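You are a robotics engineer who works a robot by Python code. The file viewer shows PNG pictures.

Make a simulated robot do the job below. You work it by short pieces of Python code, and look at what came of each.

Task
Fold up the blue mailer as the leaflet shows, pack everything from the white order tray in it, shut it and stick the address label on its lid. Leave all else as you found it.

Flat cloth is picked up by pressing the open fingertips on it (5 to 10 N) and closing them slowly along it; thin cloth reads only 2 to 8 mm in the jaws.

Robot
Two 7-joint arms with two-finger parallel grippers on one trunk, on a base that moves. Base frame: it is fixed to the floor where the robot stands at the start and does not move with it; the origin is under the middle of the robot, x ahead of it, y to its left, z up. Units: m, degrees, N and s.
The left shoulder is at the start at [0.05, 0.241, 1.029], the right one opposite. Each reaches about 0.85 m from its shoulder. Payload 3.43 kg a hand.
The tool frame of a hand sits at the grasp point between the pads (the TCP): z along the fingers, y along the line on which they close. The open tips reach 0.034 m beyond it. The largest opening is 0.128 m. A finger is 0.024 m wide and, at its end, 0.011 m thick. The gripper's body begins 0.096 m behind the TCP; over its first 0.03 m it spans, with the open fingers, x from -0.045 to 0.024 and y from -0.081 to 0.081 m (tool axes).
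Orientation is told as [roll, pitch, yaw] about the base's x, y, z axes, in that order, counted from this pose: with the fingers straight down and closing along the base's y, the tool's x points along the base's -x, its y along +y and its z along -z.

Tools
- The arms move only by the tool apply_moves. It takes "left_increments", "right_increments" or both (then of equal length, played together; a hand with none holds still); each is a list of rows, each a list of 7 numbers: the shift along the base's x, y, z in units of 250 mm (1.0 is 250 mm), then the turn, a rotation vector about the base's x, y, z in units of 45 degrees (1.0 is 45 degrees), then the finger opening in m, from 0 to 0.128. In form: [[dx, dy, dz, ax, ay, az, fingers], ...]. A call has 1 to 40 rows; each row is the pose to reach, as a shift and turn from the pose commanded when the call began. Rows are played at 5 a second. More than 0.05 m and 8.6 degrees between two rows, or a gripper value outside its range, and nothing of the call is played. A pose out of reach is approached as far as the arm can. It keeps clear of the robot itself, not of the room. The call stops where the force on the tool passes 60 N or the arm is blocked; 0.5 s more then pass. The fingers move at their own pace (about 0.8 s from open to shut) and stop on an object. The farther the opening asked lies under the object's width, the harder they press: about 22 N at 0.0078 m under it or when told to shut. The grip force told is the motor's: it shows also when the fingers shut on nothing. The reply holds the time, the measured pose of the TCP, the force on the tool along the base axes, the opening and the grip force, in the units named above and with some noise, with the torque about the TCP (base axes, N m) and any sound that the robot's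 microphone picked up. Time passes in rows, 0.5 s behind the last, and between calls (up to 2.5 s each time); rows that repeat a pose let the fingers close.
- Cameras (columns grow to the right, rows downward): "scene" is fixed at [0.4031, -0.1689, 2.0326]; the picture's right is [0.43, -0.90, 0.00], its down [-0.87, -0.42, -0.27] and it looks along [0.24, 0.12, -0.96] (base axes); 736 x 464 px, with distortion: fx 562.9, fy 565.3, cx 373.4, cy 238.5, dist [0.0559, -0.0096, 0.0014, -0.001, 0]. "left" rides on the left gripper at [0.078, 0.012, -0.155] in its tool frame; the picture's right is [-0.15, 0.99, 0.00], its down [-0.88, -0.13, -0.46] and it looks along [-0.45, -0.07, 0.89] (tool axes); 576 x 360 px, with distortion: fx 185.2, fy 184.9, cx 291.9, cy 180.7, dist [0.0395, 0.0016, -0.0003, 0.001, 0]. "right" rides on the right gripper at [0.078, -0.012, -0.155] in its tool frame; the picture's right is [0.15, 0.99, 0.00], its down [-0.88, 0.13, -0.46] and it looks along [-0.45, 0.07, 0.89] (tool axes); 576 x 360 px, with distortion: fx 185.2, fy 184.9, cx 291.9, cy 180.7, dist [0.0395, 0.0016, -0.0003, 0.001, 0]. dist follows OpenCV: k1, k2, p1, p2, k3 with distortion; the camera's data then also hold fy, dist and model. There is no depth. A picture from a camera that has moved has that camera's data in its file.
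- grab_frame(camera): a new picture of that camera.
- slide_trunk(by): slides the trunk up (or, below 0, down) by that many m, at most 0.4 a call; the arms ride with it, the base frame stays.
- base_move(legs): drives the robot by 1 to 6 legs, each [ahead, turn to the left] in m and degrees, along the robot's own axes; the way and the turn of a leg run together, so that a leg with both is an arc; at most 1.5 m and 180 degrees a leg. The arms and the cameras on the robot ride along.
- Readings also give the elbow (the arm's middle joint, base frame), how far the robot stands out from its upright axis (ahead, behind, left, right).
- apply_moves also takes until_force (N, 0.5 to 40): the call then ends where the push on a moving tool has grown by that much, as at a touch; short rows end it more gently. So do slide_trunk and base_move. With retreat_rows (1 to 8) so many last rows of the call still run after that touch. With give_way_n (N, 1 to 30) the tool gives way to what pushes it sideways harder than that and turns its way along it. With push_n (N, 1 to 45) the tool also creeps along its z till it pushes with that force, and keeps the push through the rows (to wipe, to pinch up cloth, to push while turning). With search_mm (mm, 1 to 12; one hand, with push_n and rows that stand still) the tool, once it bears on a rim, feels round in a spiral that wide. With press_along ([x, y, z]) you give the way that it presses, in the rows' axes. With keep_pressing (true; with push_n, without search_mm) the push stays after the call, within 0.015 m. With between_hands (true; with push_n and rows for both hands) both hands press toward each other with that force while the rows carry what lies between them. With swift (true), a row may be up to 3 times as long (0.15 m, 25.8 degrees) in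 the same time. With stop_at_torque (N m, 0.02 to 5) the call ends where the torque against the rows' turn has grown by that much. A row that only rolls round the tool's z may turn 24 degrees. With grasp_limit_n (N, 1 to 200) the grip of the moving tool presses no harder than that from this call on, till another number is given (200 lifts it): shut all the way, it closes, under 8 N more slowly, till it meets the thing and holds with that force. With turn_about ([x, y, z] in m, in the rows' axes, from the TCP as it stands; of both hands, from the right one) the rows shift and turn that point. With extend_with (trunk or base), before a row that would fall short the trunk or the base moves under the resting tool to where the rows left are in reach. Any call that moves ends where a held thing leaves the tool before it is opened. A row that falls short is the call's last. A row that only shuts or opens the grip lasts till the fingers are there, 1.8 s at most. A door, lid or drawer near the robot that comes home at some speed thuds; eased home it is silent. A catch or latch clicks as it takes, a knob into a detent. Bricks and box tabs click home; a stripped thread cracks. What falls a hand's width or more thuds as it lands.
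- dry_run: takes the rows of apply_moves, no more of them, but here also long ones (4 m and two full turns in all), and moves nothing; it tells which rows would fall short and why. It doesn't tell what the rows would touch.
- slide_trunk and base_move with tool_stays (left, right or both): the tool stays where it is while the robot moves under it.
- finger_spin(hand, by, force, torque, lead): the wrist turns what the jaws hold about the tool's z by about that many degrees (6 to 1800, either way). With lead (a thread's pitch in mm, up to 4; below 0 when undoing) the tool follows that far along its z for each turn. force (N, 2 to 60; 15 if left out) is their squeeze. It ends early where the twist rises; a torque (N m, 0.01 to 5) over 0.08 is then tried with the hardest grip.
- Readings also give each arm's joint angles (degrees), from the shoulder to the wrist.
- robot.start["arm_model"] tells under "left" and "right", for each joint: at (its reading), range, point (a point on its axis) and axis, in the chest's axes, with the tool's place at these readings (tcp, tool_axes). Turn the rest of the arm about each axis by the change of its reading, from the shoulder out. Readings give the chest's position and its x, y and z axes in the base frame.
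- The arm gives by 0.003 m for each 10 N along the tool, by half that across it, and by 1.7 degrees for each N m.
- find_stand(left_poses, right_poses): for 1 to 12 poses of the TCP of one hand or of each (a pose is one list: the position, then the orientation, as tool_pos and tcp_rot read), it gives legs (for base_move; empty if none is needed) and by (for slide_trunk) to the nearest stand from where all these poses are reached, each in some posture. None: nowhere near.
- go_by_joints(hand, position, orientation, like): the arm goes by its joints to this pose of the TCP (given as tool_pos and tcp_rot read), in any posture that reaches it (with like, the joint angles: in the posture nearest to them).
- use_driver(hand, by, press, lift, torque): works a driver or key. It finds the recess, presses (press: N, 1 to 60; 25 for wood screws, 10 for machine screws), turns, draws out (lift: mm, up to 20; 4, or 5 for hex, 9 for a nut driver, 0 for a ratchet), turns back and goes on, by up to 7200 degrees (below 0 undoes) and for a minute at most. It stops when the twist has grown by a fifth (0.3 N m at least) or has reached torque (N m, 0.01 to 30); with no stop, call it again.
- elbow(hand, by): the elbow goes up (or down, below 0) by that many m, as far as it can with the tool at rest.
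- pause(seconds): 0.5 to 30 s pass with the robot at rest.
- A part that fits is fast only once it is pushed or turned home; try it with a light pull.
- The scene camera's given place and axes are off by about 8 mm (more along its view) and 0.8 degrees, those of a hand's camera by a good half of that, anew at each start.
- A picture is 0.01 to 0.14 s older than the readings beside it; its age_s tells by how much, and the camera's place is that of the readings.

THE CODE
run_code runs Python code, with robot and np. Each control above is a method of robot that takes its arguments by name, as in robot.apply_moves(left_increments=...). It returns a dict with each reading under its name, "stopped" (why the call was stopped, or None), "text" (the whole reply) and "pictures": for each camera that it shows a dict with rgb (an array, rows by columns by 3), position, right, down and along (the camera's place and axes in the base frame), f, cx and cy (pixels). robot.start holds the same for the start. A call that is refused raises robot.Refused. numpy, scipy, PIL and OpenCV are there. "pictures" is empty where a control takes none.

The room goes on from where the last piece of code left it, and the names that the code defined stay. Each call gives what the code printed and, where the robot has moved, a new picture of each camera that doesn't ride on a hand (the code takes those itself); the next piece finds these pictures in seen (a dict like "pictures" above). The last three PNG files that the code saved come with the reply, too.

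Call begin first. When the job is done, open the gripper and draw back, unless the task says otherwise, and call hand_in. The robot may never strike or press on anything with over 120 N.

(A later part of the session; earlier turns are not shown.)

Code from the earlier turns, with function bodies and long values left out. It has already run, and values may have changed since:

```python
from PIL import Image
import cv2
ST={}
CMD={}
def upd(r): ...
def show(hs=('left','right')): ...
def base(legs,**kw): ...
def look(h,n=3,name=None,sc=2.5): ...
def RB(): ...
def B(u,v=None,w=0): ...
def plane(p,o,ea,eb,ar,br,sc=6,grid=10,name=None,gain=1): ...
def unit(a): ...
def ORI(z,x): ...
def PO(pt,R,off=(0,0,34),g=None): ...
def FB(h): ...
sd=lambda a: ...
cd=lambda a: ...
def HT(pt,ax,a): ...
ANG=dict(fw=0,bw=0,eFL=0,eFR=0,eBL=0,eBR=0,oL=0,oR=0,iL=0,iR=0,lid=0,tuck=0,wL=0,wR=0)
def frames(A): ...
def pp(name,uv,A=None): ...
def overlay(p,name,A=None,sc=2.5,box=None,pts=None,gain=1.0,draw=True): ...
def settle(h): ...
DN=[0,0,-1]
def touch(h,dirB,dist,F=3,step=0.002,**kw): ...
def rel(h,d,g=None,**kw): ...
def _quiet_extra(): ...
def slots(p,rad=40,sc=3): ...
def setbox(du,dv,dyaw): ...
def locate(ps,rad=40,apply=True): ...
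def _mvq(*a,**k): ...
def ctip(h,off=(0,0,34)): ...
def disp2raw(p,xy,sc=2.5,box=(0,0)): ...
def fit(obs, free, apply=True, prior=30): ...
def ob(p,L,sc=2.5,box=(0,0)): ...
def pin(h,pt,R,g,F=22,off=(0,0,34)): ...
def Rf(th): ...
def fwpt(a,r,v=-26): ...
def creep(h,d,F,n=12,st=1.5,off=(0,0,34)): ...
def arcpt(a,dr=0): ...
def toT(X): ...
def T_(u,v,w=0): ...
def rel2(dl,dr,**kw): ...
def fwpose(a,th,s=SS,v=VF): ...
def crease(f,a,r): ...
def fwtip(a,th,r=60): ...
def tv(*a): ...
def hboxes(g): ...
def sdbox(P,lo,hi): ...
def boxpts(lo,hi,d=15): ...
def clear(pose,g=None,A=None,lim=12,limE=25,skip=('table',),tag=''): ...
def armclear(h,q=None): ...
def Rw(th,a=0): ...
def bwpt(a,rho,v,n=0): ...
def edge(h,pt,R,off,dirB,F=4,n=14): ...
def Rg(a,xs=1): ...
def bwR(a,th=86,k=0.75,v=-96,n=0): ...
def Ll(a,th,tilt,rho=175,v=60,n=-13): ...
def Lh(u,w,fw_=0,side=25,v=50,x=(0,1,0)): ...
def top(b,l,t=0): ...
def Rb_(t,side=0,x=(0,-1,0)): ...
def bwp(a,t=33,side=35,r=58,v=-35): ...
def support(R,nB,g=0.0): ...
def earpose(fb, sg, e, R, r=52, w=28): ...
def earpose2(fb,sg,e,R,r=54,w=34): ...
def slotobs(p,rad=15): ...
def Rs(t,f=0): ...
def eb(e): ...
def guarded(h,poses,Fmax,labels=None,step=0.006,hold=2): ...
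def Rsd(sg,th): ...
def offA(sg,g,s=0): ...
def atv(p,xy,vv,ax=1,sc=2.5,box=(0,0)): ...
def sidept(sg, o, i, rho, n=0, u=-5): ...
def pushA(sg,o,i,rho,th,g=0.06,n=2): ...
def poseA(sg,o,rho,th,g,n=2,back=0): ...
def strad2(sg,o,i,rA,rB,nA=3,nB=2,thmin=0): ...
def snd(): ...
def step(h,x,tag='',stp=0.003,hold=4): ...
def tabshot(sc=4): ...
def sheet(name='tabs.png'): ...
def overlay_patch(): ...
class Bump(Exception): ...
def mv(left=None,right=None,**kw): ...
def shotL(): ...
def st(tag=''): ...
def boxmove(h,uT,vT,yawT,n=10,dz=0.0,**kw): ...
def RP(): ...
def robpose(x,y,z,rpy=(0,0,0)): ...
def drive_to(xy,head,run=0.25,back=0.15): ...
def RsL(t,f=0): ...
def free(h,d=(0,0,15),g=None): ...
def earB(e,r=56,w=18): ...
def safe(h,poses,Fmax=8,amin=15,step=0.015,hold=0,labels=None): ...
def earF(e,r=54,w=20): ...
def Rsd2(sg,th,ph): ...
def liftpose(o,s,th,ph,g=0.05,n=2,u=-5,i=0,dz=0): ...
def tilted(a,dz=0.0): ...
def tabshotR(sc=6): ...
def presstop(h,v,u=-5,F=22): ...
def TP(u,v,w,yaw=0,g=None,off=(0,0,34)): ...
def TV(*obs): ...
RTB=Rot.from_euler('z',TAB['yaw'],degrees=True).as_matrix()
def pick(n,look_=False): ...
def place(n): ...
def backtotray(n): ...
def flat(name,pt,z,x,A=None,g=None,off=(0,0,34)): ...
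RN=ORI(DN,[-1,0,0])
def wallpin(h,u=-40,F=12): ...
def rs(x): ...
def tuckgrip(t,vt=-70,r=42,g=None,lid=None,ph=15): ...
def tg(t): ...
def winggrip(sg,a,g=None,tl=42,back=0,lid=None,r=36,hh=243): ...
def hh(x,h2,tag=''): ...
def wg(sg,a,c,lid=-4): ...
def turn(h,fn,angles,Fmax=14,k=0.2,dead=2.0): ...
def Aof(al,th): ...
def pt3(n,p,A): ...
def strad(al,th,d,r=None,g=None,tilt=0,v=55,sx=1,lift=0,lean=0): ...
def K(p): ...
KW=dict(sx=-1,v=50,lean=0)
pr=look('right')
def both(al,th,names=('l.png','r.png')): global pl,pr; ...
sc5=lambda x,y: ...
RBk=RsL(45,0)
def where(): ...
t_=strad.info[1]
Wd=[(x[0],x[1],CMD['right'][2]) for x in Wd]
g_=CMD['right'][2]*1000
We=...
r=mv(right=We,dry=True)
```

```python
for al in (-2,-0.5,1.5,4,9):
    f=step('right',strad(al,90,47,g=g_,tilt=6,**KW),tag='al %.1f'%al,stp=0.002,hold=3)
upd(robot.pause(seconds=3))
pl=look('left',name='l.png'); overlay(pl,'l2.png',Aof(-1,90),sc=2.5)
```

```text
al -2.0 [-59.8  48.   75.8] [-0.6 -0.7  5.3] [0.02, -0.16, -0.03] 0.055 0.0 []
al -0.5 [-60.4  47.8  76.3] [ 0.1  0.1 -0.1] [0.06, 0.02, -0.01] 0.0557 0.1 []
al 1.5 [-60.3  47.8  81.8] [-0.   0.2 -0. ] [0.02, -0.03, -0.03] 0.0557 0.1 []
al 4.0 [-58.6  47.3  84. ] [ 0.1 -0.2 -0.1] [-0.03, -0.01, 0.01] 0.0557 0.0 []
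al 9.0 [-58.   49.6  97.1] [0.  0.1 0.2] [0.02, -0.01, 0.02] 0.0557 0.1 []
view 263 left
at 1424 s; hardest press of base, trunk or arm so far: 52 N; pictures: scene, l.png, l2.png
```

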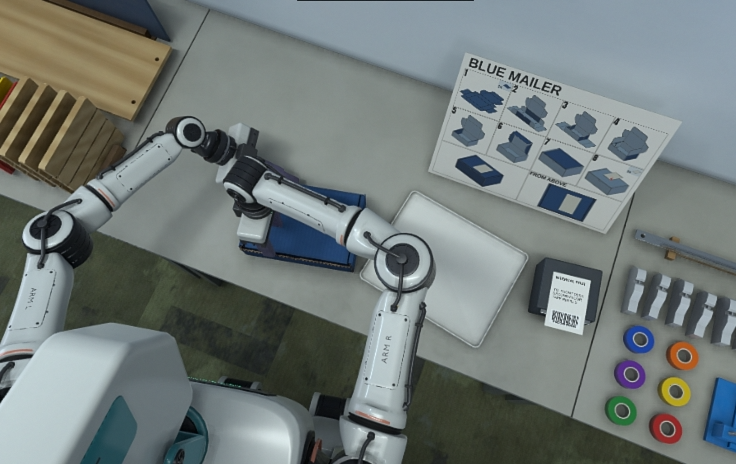

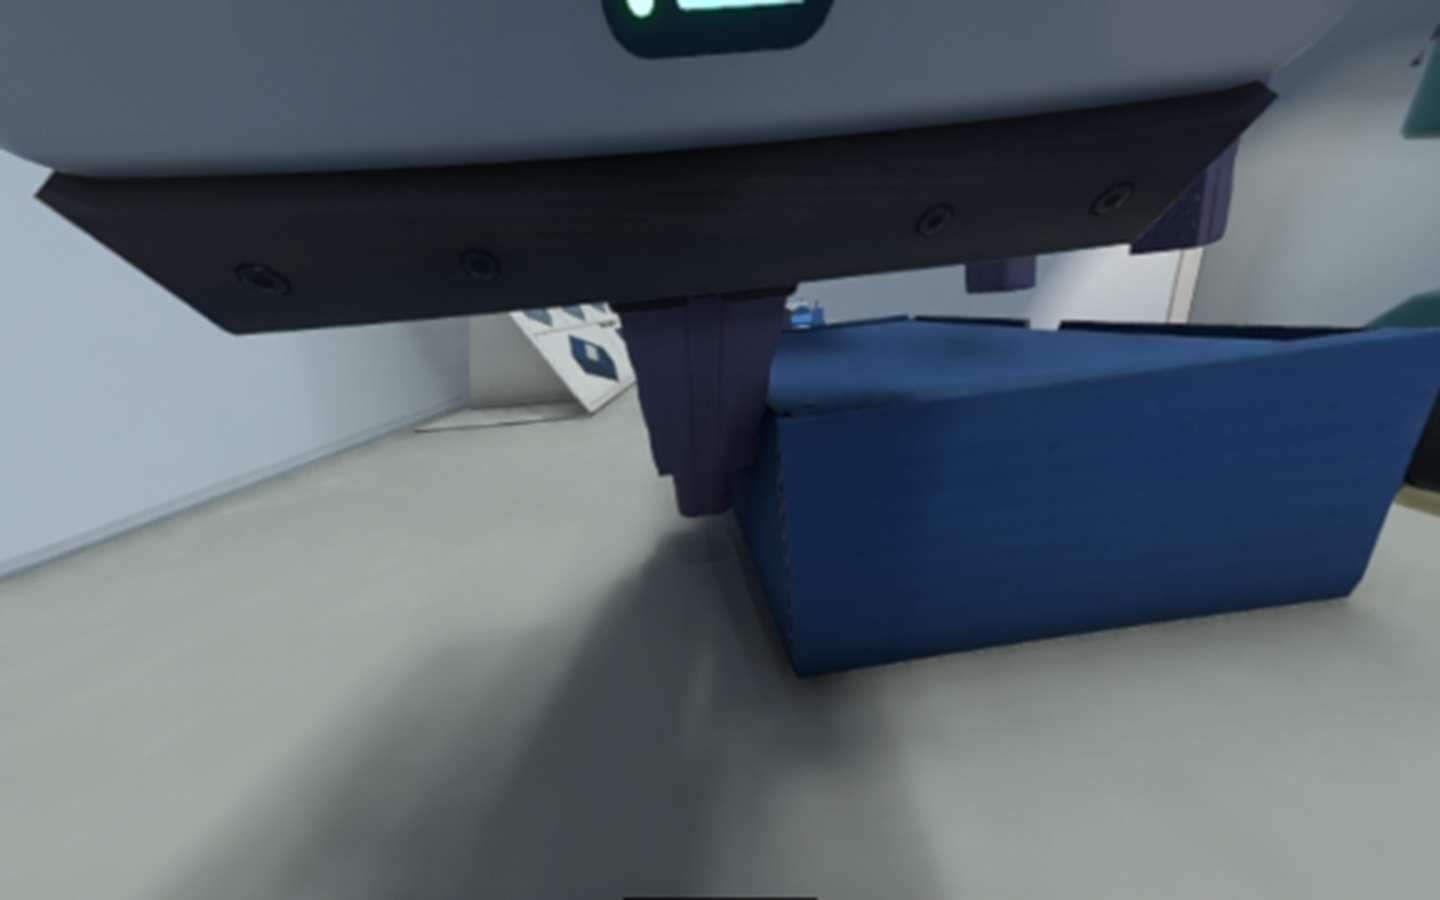

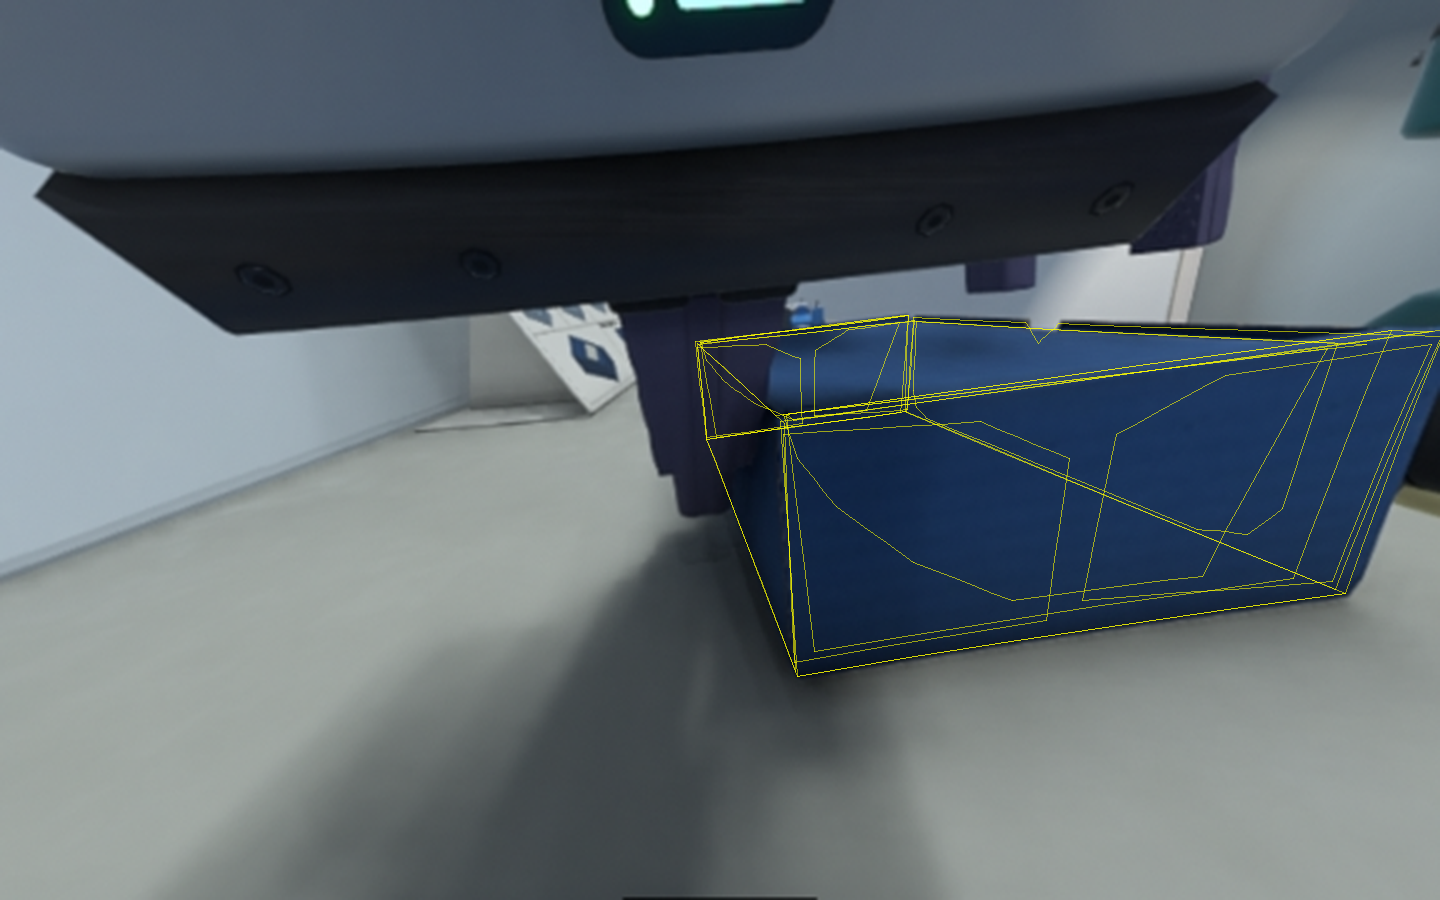

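```python
ANG.update(Aof(-1,88))
safe('right',[PO([-60,20,170],ORI(DN,[0,-1,0]),g=0.055)],step=0.02)
safe('left',[PO([110,46,28],RBk,g=0.0),PO([110,110,92],RBk,g=0.0),PO([90,190,170],RBk,g=0.0)],step=0.015,Fmax=4)
Wv=[PO([-20,-20,190],RN,g=0.055)]
r=mv(right=Wv,dry=True); assert 'every row' in r['text']
safe('right',Wv,step=0.02)
pr=look('right',name='r.png'); pl=look('left',name='l.png')
show()
```

```text
0 [-60.5  20.6 171.1] [0.5 0.3 0.7] {} 
0 [109.4  43.3  30. ] [ 0.6 -0.5  0.7] {} 
1 [109.6 108.3  94.8] [-0.3 -0.4  0.6] {} 
!! off left 0.0055 0.6
2 [ 86.8 187.2 173.4] [-0.2 -1.2  0.9] {} 
dry 14 every row is in reach
0 [-20.7 -21.3 190.7] [ 0.5  0.5 -0.5] {} 
view 264 right
view 265 left
L p [0.6944 0.3671 0.9971] rpy [0.8, -45.0, -74.5] F [0.0, 0.2, 1.0] T [0.0, 0.04, 0.03] w 0.0002 gf 17.3 J [82, 40, -79, 60, 125, -78, -76]
R p [0.6564 0.1137 1.0247] rpy [0.1, -0.4, 14.9] F [0.3, 0.6, -0.5] T [-0.01, -0.02, -0.02] w 0.0557 gf 0.0 J [108, 18, -101, 86, 107, -86, 68]
at 1433 s; hardest press of base, trunk or arm so far: 52 N; pictures: scene, r.png, l.png
```

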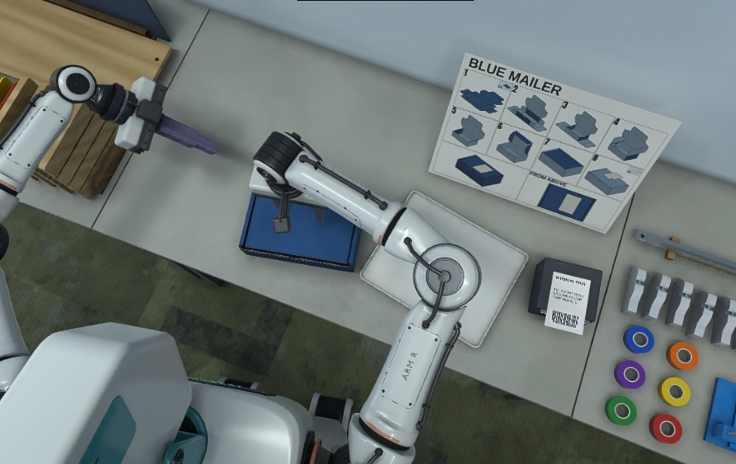

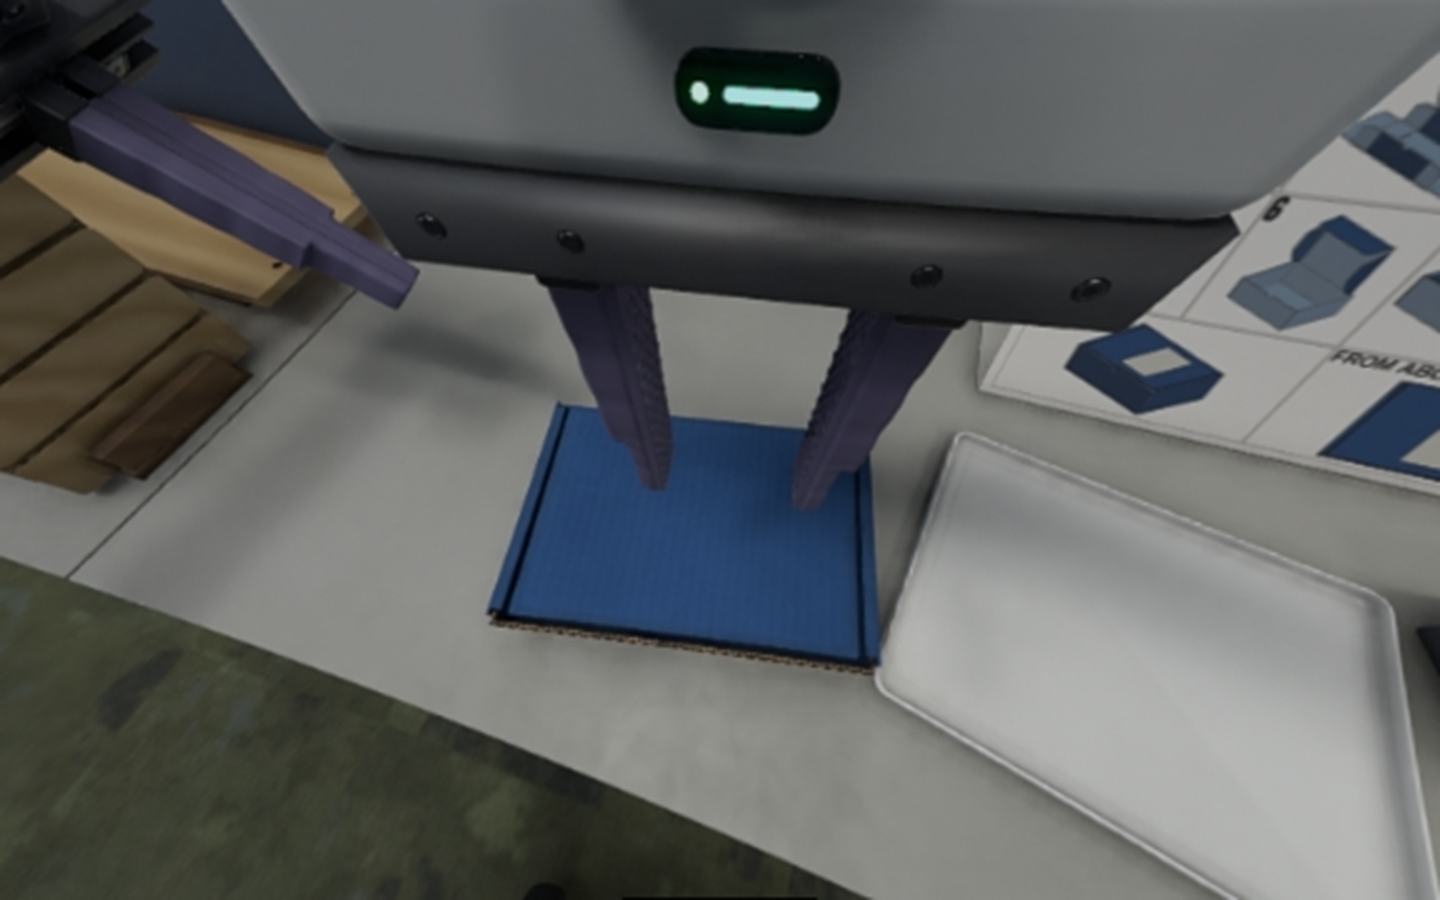

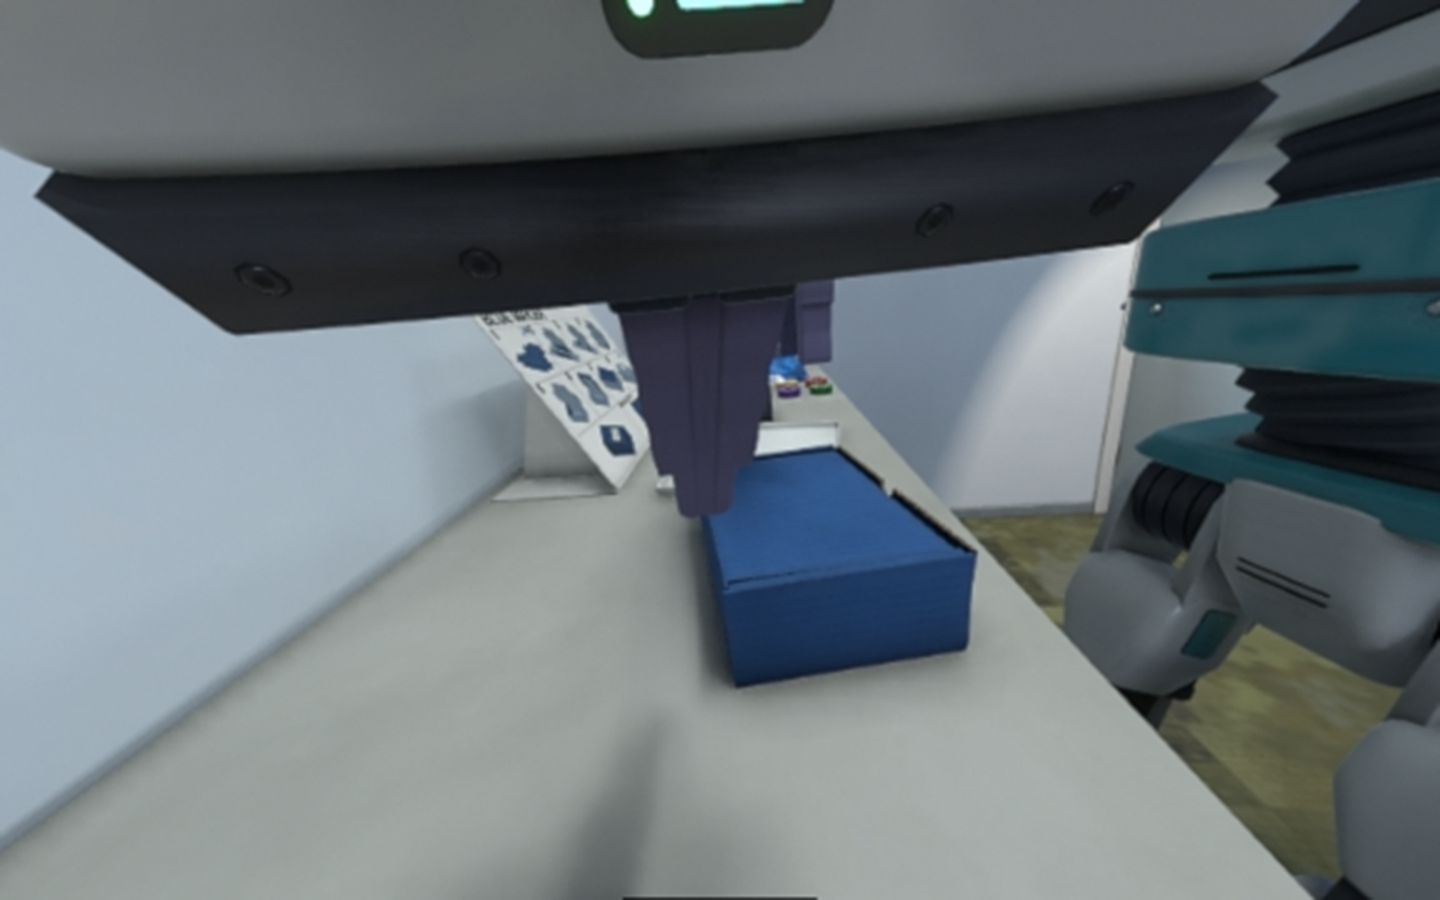

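```python
LC=np.array([(0.799,-0.381,0.877),(0.816,-0.456,0.877),(0.704,-0.479,0.877),(0.689,-0.404,0.877)])
print(toT(LC).round())
def ORT(z,x):
    z=unit(z); x=np.array(x,float); x=unit(x-z*(x@z)); return RTB@np.c_[x,np.cross(z,x),z]
def PT(pt,R,g=None,off=(0,0,34)): return (T_(*pt)-R@np.array(off,float)/1000,R,g)
Wv=[PT([-60,-450,200],ORT(DN,[-1,0,0]),g=0.1),PT([60,-640,190],ORT([sd(25),0,-cd(25)],[-1,0,0]),g=0.12)]
for i,x in enumerate(Wv): clear(x,tag=str(i))
r=mv(right=Wv,dry=True); assert 'every row' in r['text']
safe('right',Wv,step=0.025)
pr=look('right',n=5,name='r.png'); show(['right']); print(ST['right_elbow'])
```

```text
[[  20. -683.   77.]
 [  30. -759.   77.]
 [ -83. -773.   77.]
 [ -92. -697.   77.]]
0 {}
1 {}
dry 18 every row is in reach
0 [ -57.  -292.8  199.6] [0.5 0.9 0. ] {} 
!! off right 0.0051 0.3
1 [  20.7 -504.7  191.6] [ 0.   0.8 -0.4] {} 
view 266 right
R p [ 0.818  -0.3395  1.0223] rpy [-0.1, -25.3, 5.0] F [-0.2, 0.8, -0.4] T [0.0, 0.01, 0.0] w 0.1199 gf 0.1 J [107, 82, -101, 93, 83, -72, 23]
[0.4431, -0.4666, 1.2077]
at 1438 s; hardest press of base, trunk or arm so far: 52 N; pictures: scene, r.png
```

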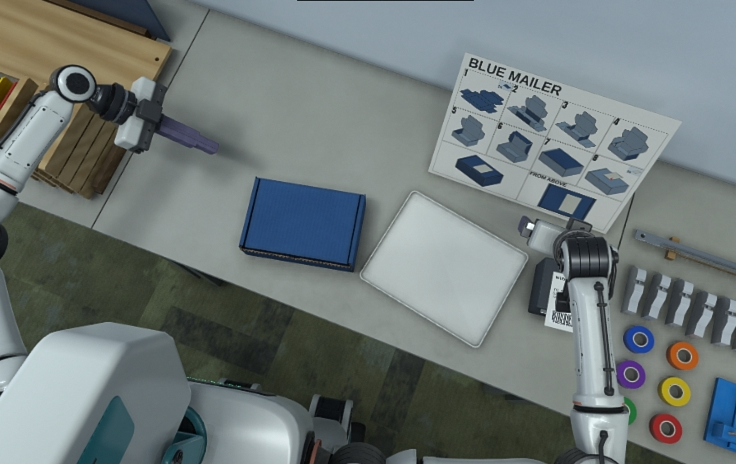

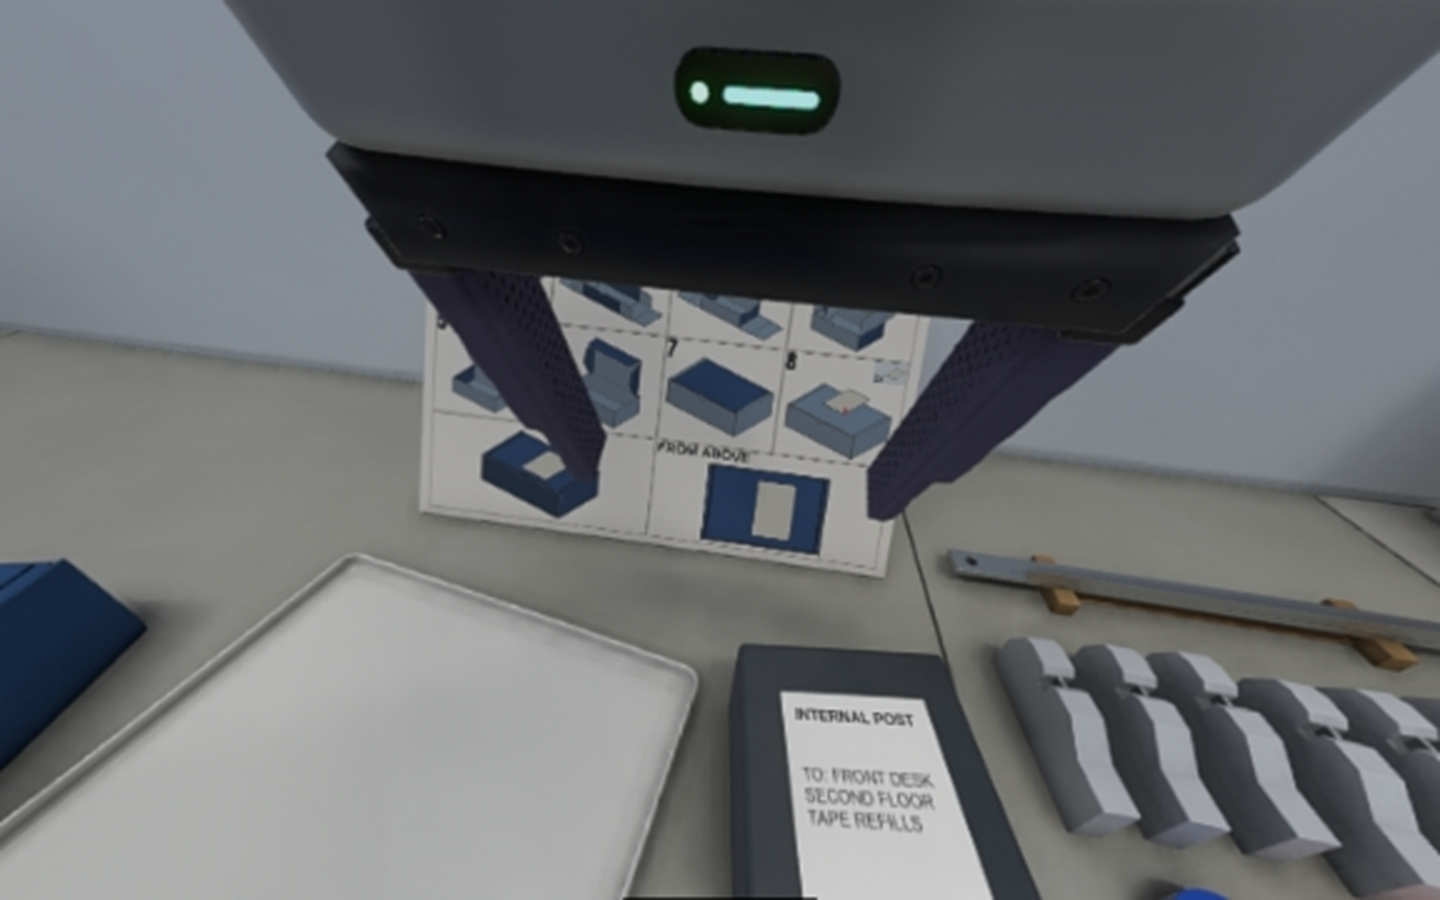

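```python
x=PT([175,-715,140],ORT([cd(56),0,-sd(56)],[-1,0,0]),g=0.128); clear(x,tag='view')
r=mv(right=[x],dry=True); assert 'every row' in r['text']
safe('right',[x],step=0.015)
pr=look('right',n=8)
im=Image.fromarray(pr['rgb']).rotate(180).crop((180,110,400,300)); im.resize((im.width*6,im.height*6),Image.LANCZOS).save('r.png')
```

```text
view {}
dry 5 every row is in reach
0 [ 122.3 -600.1  140. ] [ 0.1 -0.5  0.5] {} 
view 267 right
at 1440 s; hardest press of base, trunk or arm so far: 52 N; pictures: scene, r.png
```

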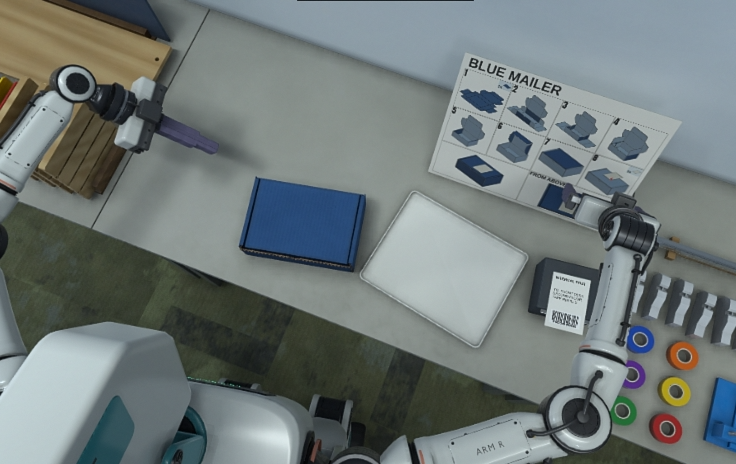

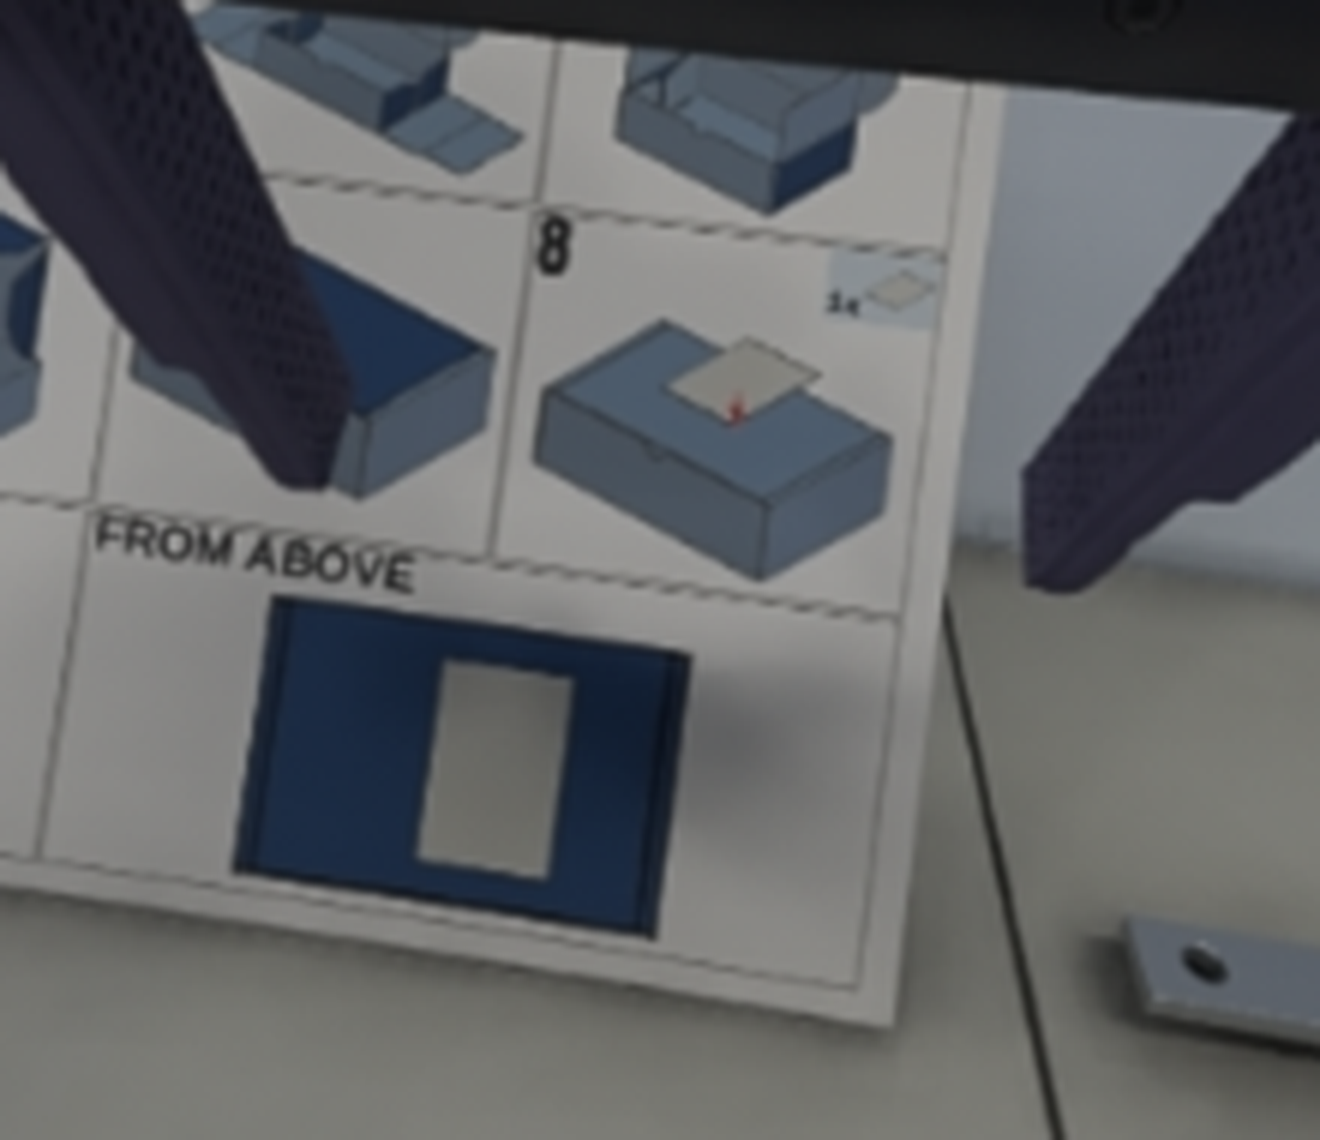

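```python
Hm=cv2.getPerspectiveTransform(np.float32([(273,594),(693,654),(655,940),(233,872)]),np.float32([(82,122),(82,-122),(-82,-122),(-82,122)]))
q_=cv2.perspectiveTransform(np.float32([[(443,658),(575,678),(549,880),(417,859)]]),Hm)[0]; print(q_.round(1),q_.mean(0))
# views of the printer: from the front-left, low
Wv=[PT([20,-700,200],ORT([cd(56),0,-sd(56)],[-1,0,0]),g=0.128),PT([-70,-730,170],ORT([cd(60),0,-sd(60)],[-1,0,0]),g=0.128)]
for i,x in enumerate(Wv): clear(x,tag=str(i))
r=mv(right=Wv,dry=True); assert 'every row' in r['text']
safe('right',Wv,step=0.02)
pr=look('right',n=5,name='r.png'); show(['right']); print(ST['right_elbow'],toT(pr['position']))
```

```text
[[ 59.2  18.5]
 [ 58.7 -57.9]
 [-57.9 -58.7]
 [-57.8  17.4]] [  0.534 -20.171]
0 {}
1 {}
dry 10 every row is in reach
0 [ -26.  -552.4  199.4] [ 0.5  0.5 -0.1] {} 
1 [-121.  -564.5  171.2] [ 0.2  0.7 -0.4] {} 
view 268 right
R p [ 0.6962 -0.4371  1.0005] rpy [-0.1, -30.5, 5.0] F [0.0, 0.7, -0.4] T [-0.02, 0.03, 0.02] w 0.1276 gf 0.0 J [103, 114, -97, 111, 82, -66, 10]
[0.2792, -0.4988, 1.1695] [-243.9043 -732.953   293.9286]
at 1444 s; hardest press of base, trunk or arm so far: 52 N; pictures: scene, r.png
```

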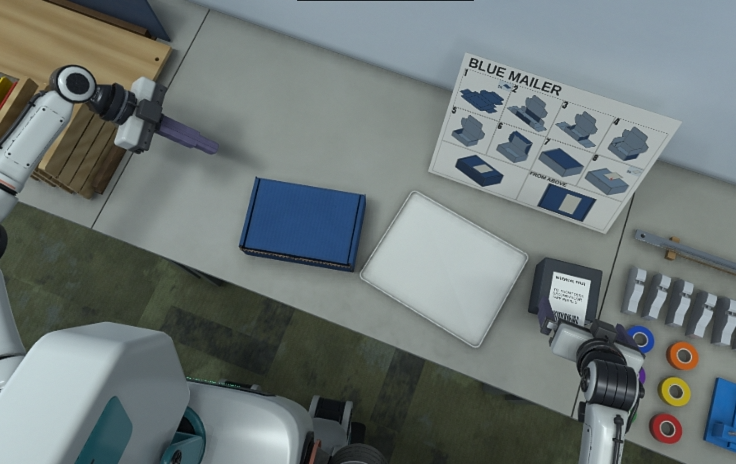

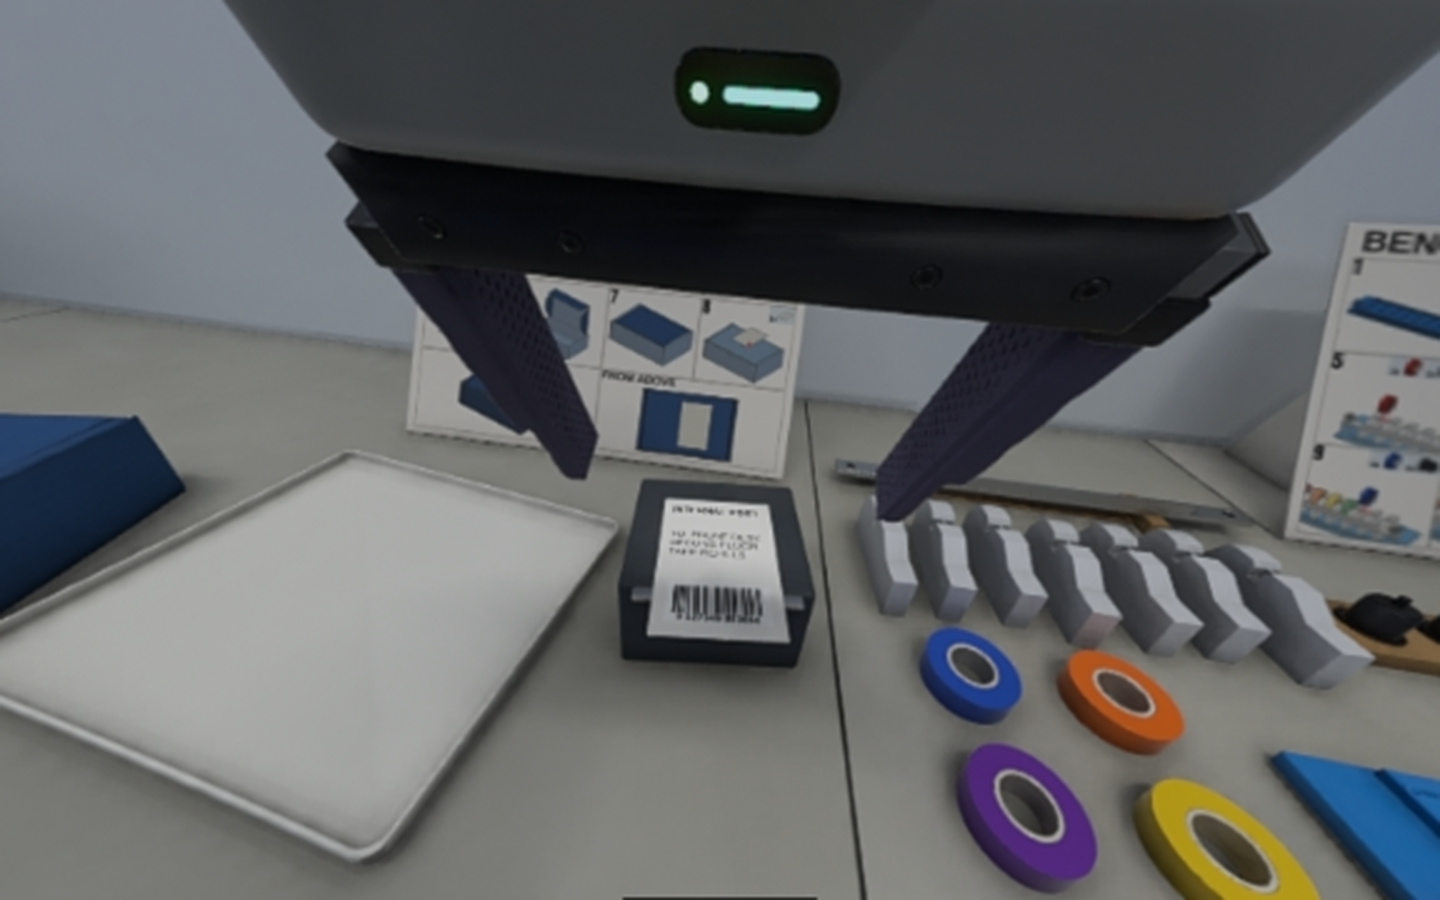

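```python
print(RP())
Xs=[TV((266,a),(268,b)) for a,b in (((780,691),(665,498)),((923,699),(768,504)))]
for X_,e_ in Xs: print(toT(X_).round(1),round(e_,1))
r=base([[-0.19,0]]); print(RP()); show(); print(ST['left_elbow'],ST['right_elbow'],armclear('left'),armclear('right'))
```

```text
(array([0.1854, 0.0317, 0.    ]), 16.5)
[  23.3 -683.    74.6] 0.3
[  32.3 -759.7   74.9] 0.2
None [0.0083, -0.0263, 16.5] [0.653, 0.28, 0.489, 0.672]
(array([ 0.0083, -0.0263,  0.    ]), 16.5)
L p [0.5156 0.3148 0.9968] rpy [0.8, -45.0, -74.3] F [-0.2, -0.2, 0.1] T [0.02, 0.02, -0.02] w 0.0002 gf 17.0 J [81, 40, -79, 60, 125, -77, -76]
R p [ 0.5155 -0.4907  0.9988] rpy [-0.3, -30.5, 4.9] F [-0.6, -0.4, 0.0] T [0.0, 0.02, 0.02] w 0.1276 gf 0.0 J [103, 114, -97, 111, 82, -66, 10]
[0.1694, 0.4685, 1.1612] [0.1036, -0.5503, 1.172] {} {}
at 1446 s; hardest press of base, trunk or arm so far: 52 N; pictures: scene
```

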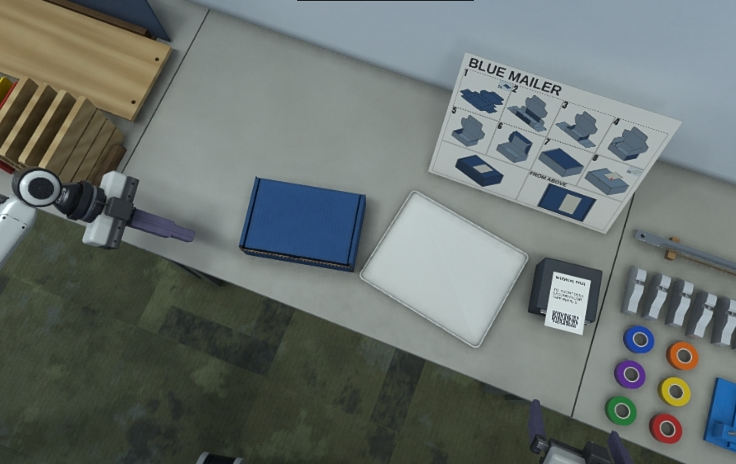

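```python
LY=6.7; LN=np.array([-87.4,-734.9,75.0])
def lab(s,dw=0,tau=6,sx=1,g=0.03,dv=0):
    e=np.array([cd(LY),sd(LY),0]); n=np.array([-sd(LY),cd(LY),0])
    return PT(LN+e*s+n*dv+[0,0,dw],ORT(e*cd(tau)+[0,0,-sd(tau)],sx*n),g=g)
def lay(u,w,tau=7,sx=1,g=0.0,v=-20,yaw=0):
    e=np.array([cd(yaw),sd(yaw),0]); n=np.array([-sd(yaw),cd(yaw),0])
    return PO([u,v,w],ORI(e*cd(tau)+[0,0,-sd(tau)],sx*n),g=g)
for sx in (1,-1):
    Wv=[lab(-70,70,tau=30,sx=sx),lab(-60,20,sx=sx),lab(-30,0,sx=sx),lab(15,0,sx=sx),lab(5,70,sx=sx),lay(-60,150,sx=sx),lay(-43,88,sx=sx),lay(-110,95,sx=sx)]
    print(sx,end=' '); r=mv(right=Wv,dry=True)
    for i in (0,1,2,3,4): clear(Wv[i],tag=str(i))
print(ST['chest'] if 'chest' in ST else [k for k in ST])
```

```text
1 dry 40 every row is in reach
0 {}
1 {}
2 {}
3 {'f+/printer': 10, 'f-/printer': 3}
4 {}
-1 dry 40 every row is in reach
0 {}
1 {}
2 {}
3 {'f+/printer': 3, 'f-/printer': 10}
4 {}
['stopped', 'clock', 'left_tool_pos', 'left_tcp_rot', 'left_force', 'left_wrist_torque', 'left_width', 'left_finger_force', 'left_joint angles', 'left_elbow', 'right_tool_pos', 'right_tcp_rot', 'right_force', 'right_wrist_torque', 'right_width', 'right_finger_force', 'right_joint angles', 'right_elbow', 'trunk travel left (down, up)', 'robot x, y, heading', 'stands out', 'chest position', 'chest axes', 'arm_model', "right joints allow a turn about the tool's z of", 'right hand out of reach, approached as far as the arm can', "left joints allow a turn about the tool's z of", 'left_mean force', 'right_mean force', 'stopped in row 14 (right hand)', 'stopped in row 7 (left hand)', 'stopped in row 6 (left hand)', 'stopped in row 4 (left hand)', 'stopped in row 3 (left hand)', 'left_still pressing with', 'stopped in row 6 (right hand)', 'stopped in row 5 (right hand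)', 'stopped in row 5 (left hand)', 'stopped in row 3 (right hand)', 'stopped in row 8 (left hand)', 'stopped in row 16 (left hand)', 'stopped in row 8 (right hand)', 'right_still pressing with', 'stopped in row 9 (left hand)', 'stopped in row 7 (right hand)', 'the left forearm leant on something, up to 53 N', 'hardest press of base, trunk or arm so far', 'the left forearm leant on something, up to 19 N', 'heard', 'left hand out of reach, approached as far as the arm can', 'stopped in row 9 (right hand)', 'stopped in row 10 (right hand)', 'stopped in row 11 (right hand)']
at 1446 s; hardest press of base, trunk or arm so far: 52 N; pictures: scene
```

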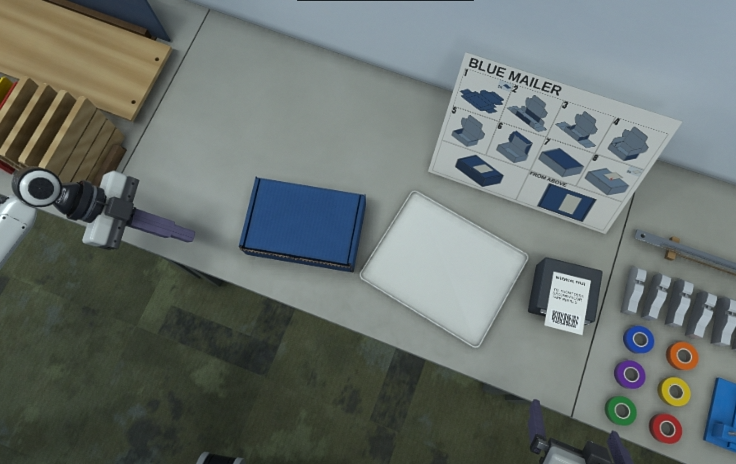

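```python
SX=-1
Wv=[lab(-80,80,tau=30,sx=SX,g=0.04),lab(-70,35,tau=10,sx=SX,g=0.04)]
safe('right',Wv,step=0.02,Fmax=4); pr=look('right',n=5,name='l.png')
safe('right',[lab(-25,2,tau=7,sx=SX,g=0.04)],step=0.01,Fmax=4); pr=look('right',n=5,name='r.png')
show(['right']); print(ST['right_elbow'],toT(pr['position']))
```

```text
0 [-217.9 -560.1  155.6] [-0.4  0.9  0.1] {} 
1 [-209.4 -559.5  112.5] [ 0.1 -0.5  0.5] {} 
view 269 right
0 [-163.9 -563.2   76.7] [-0.8 -0.5 -0.4] {} 
view 270 right
R p [ 0.6388 -0.4534  0.8807] rpy [-83.2, 0.1, 101.8] F [-0.6, -0.7, -0.4] T [0.01, 0.04, -0.02] w 0.0397 gf 0.1 J [84, 80, -146, 83, 103, 55, -91]
[0.2646, -0.5154, 1.1718] [-290.5585 -845.7183  103.1355]
at 1452 s; hardest press of base, trunk or arm so far: 52 N; pictures: scene, l.png, r.png
```

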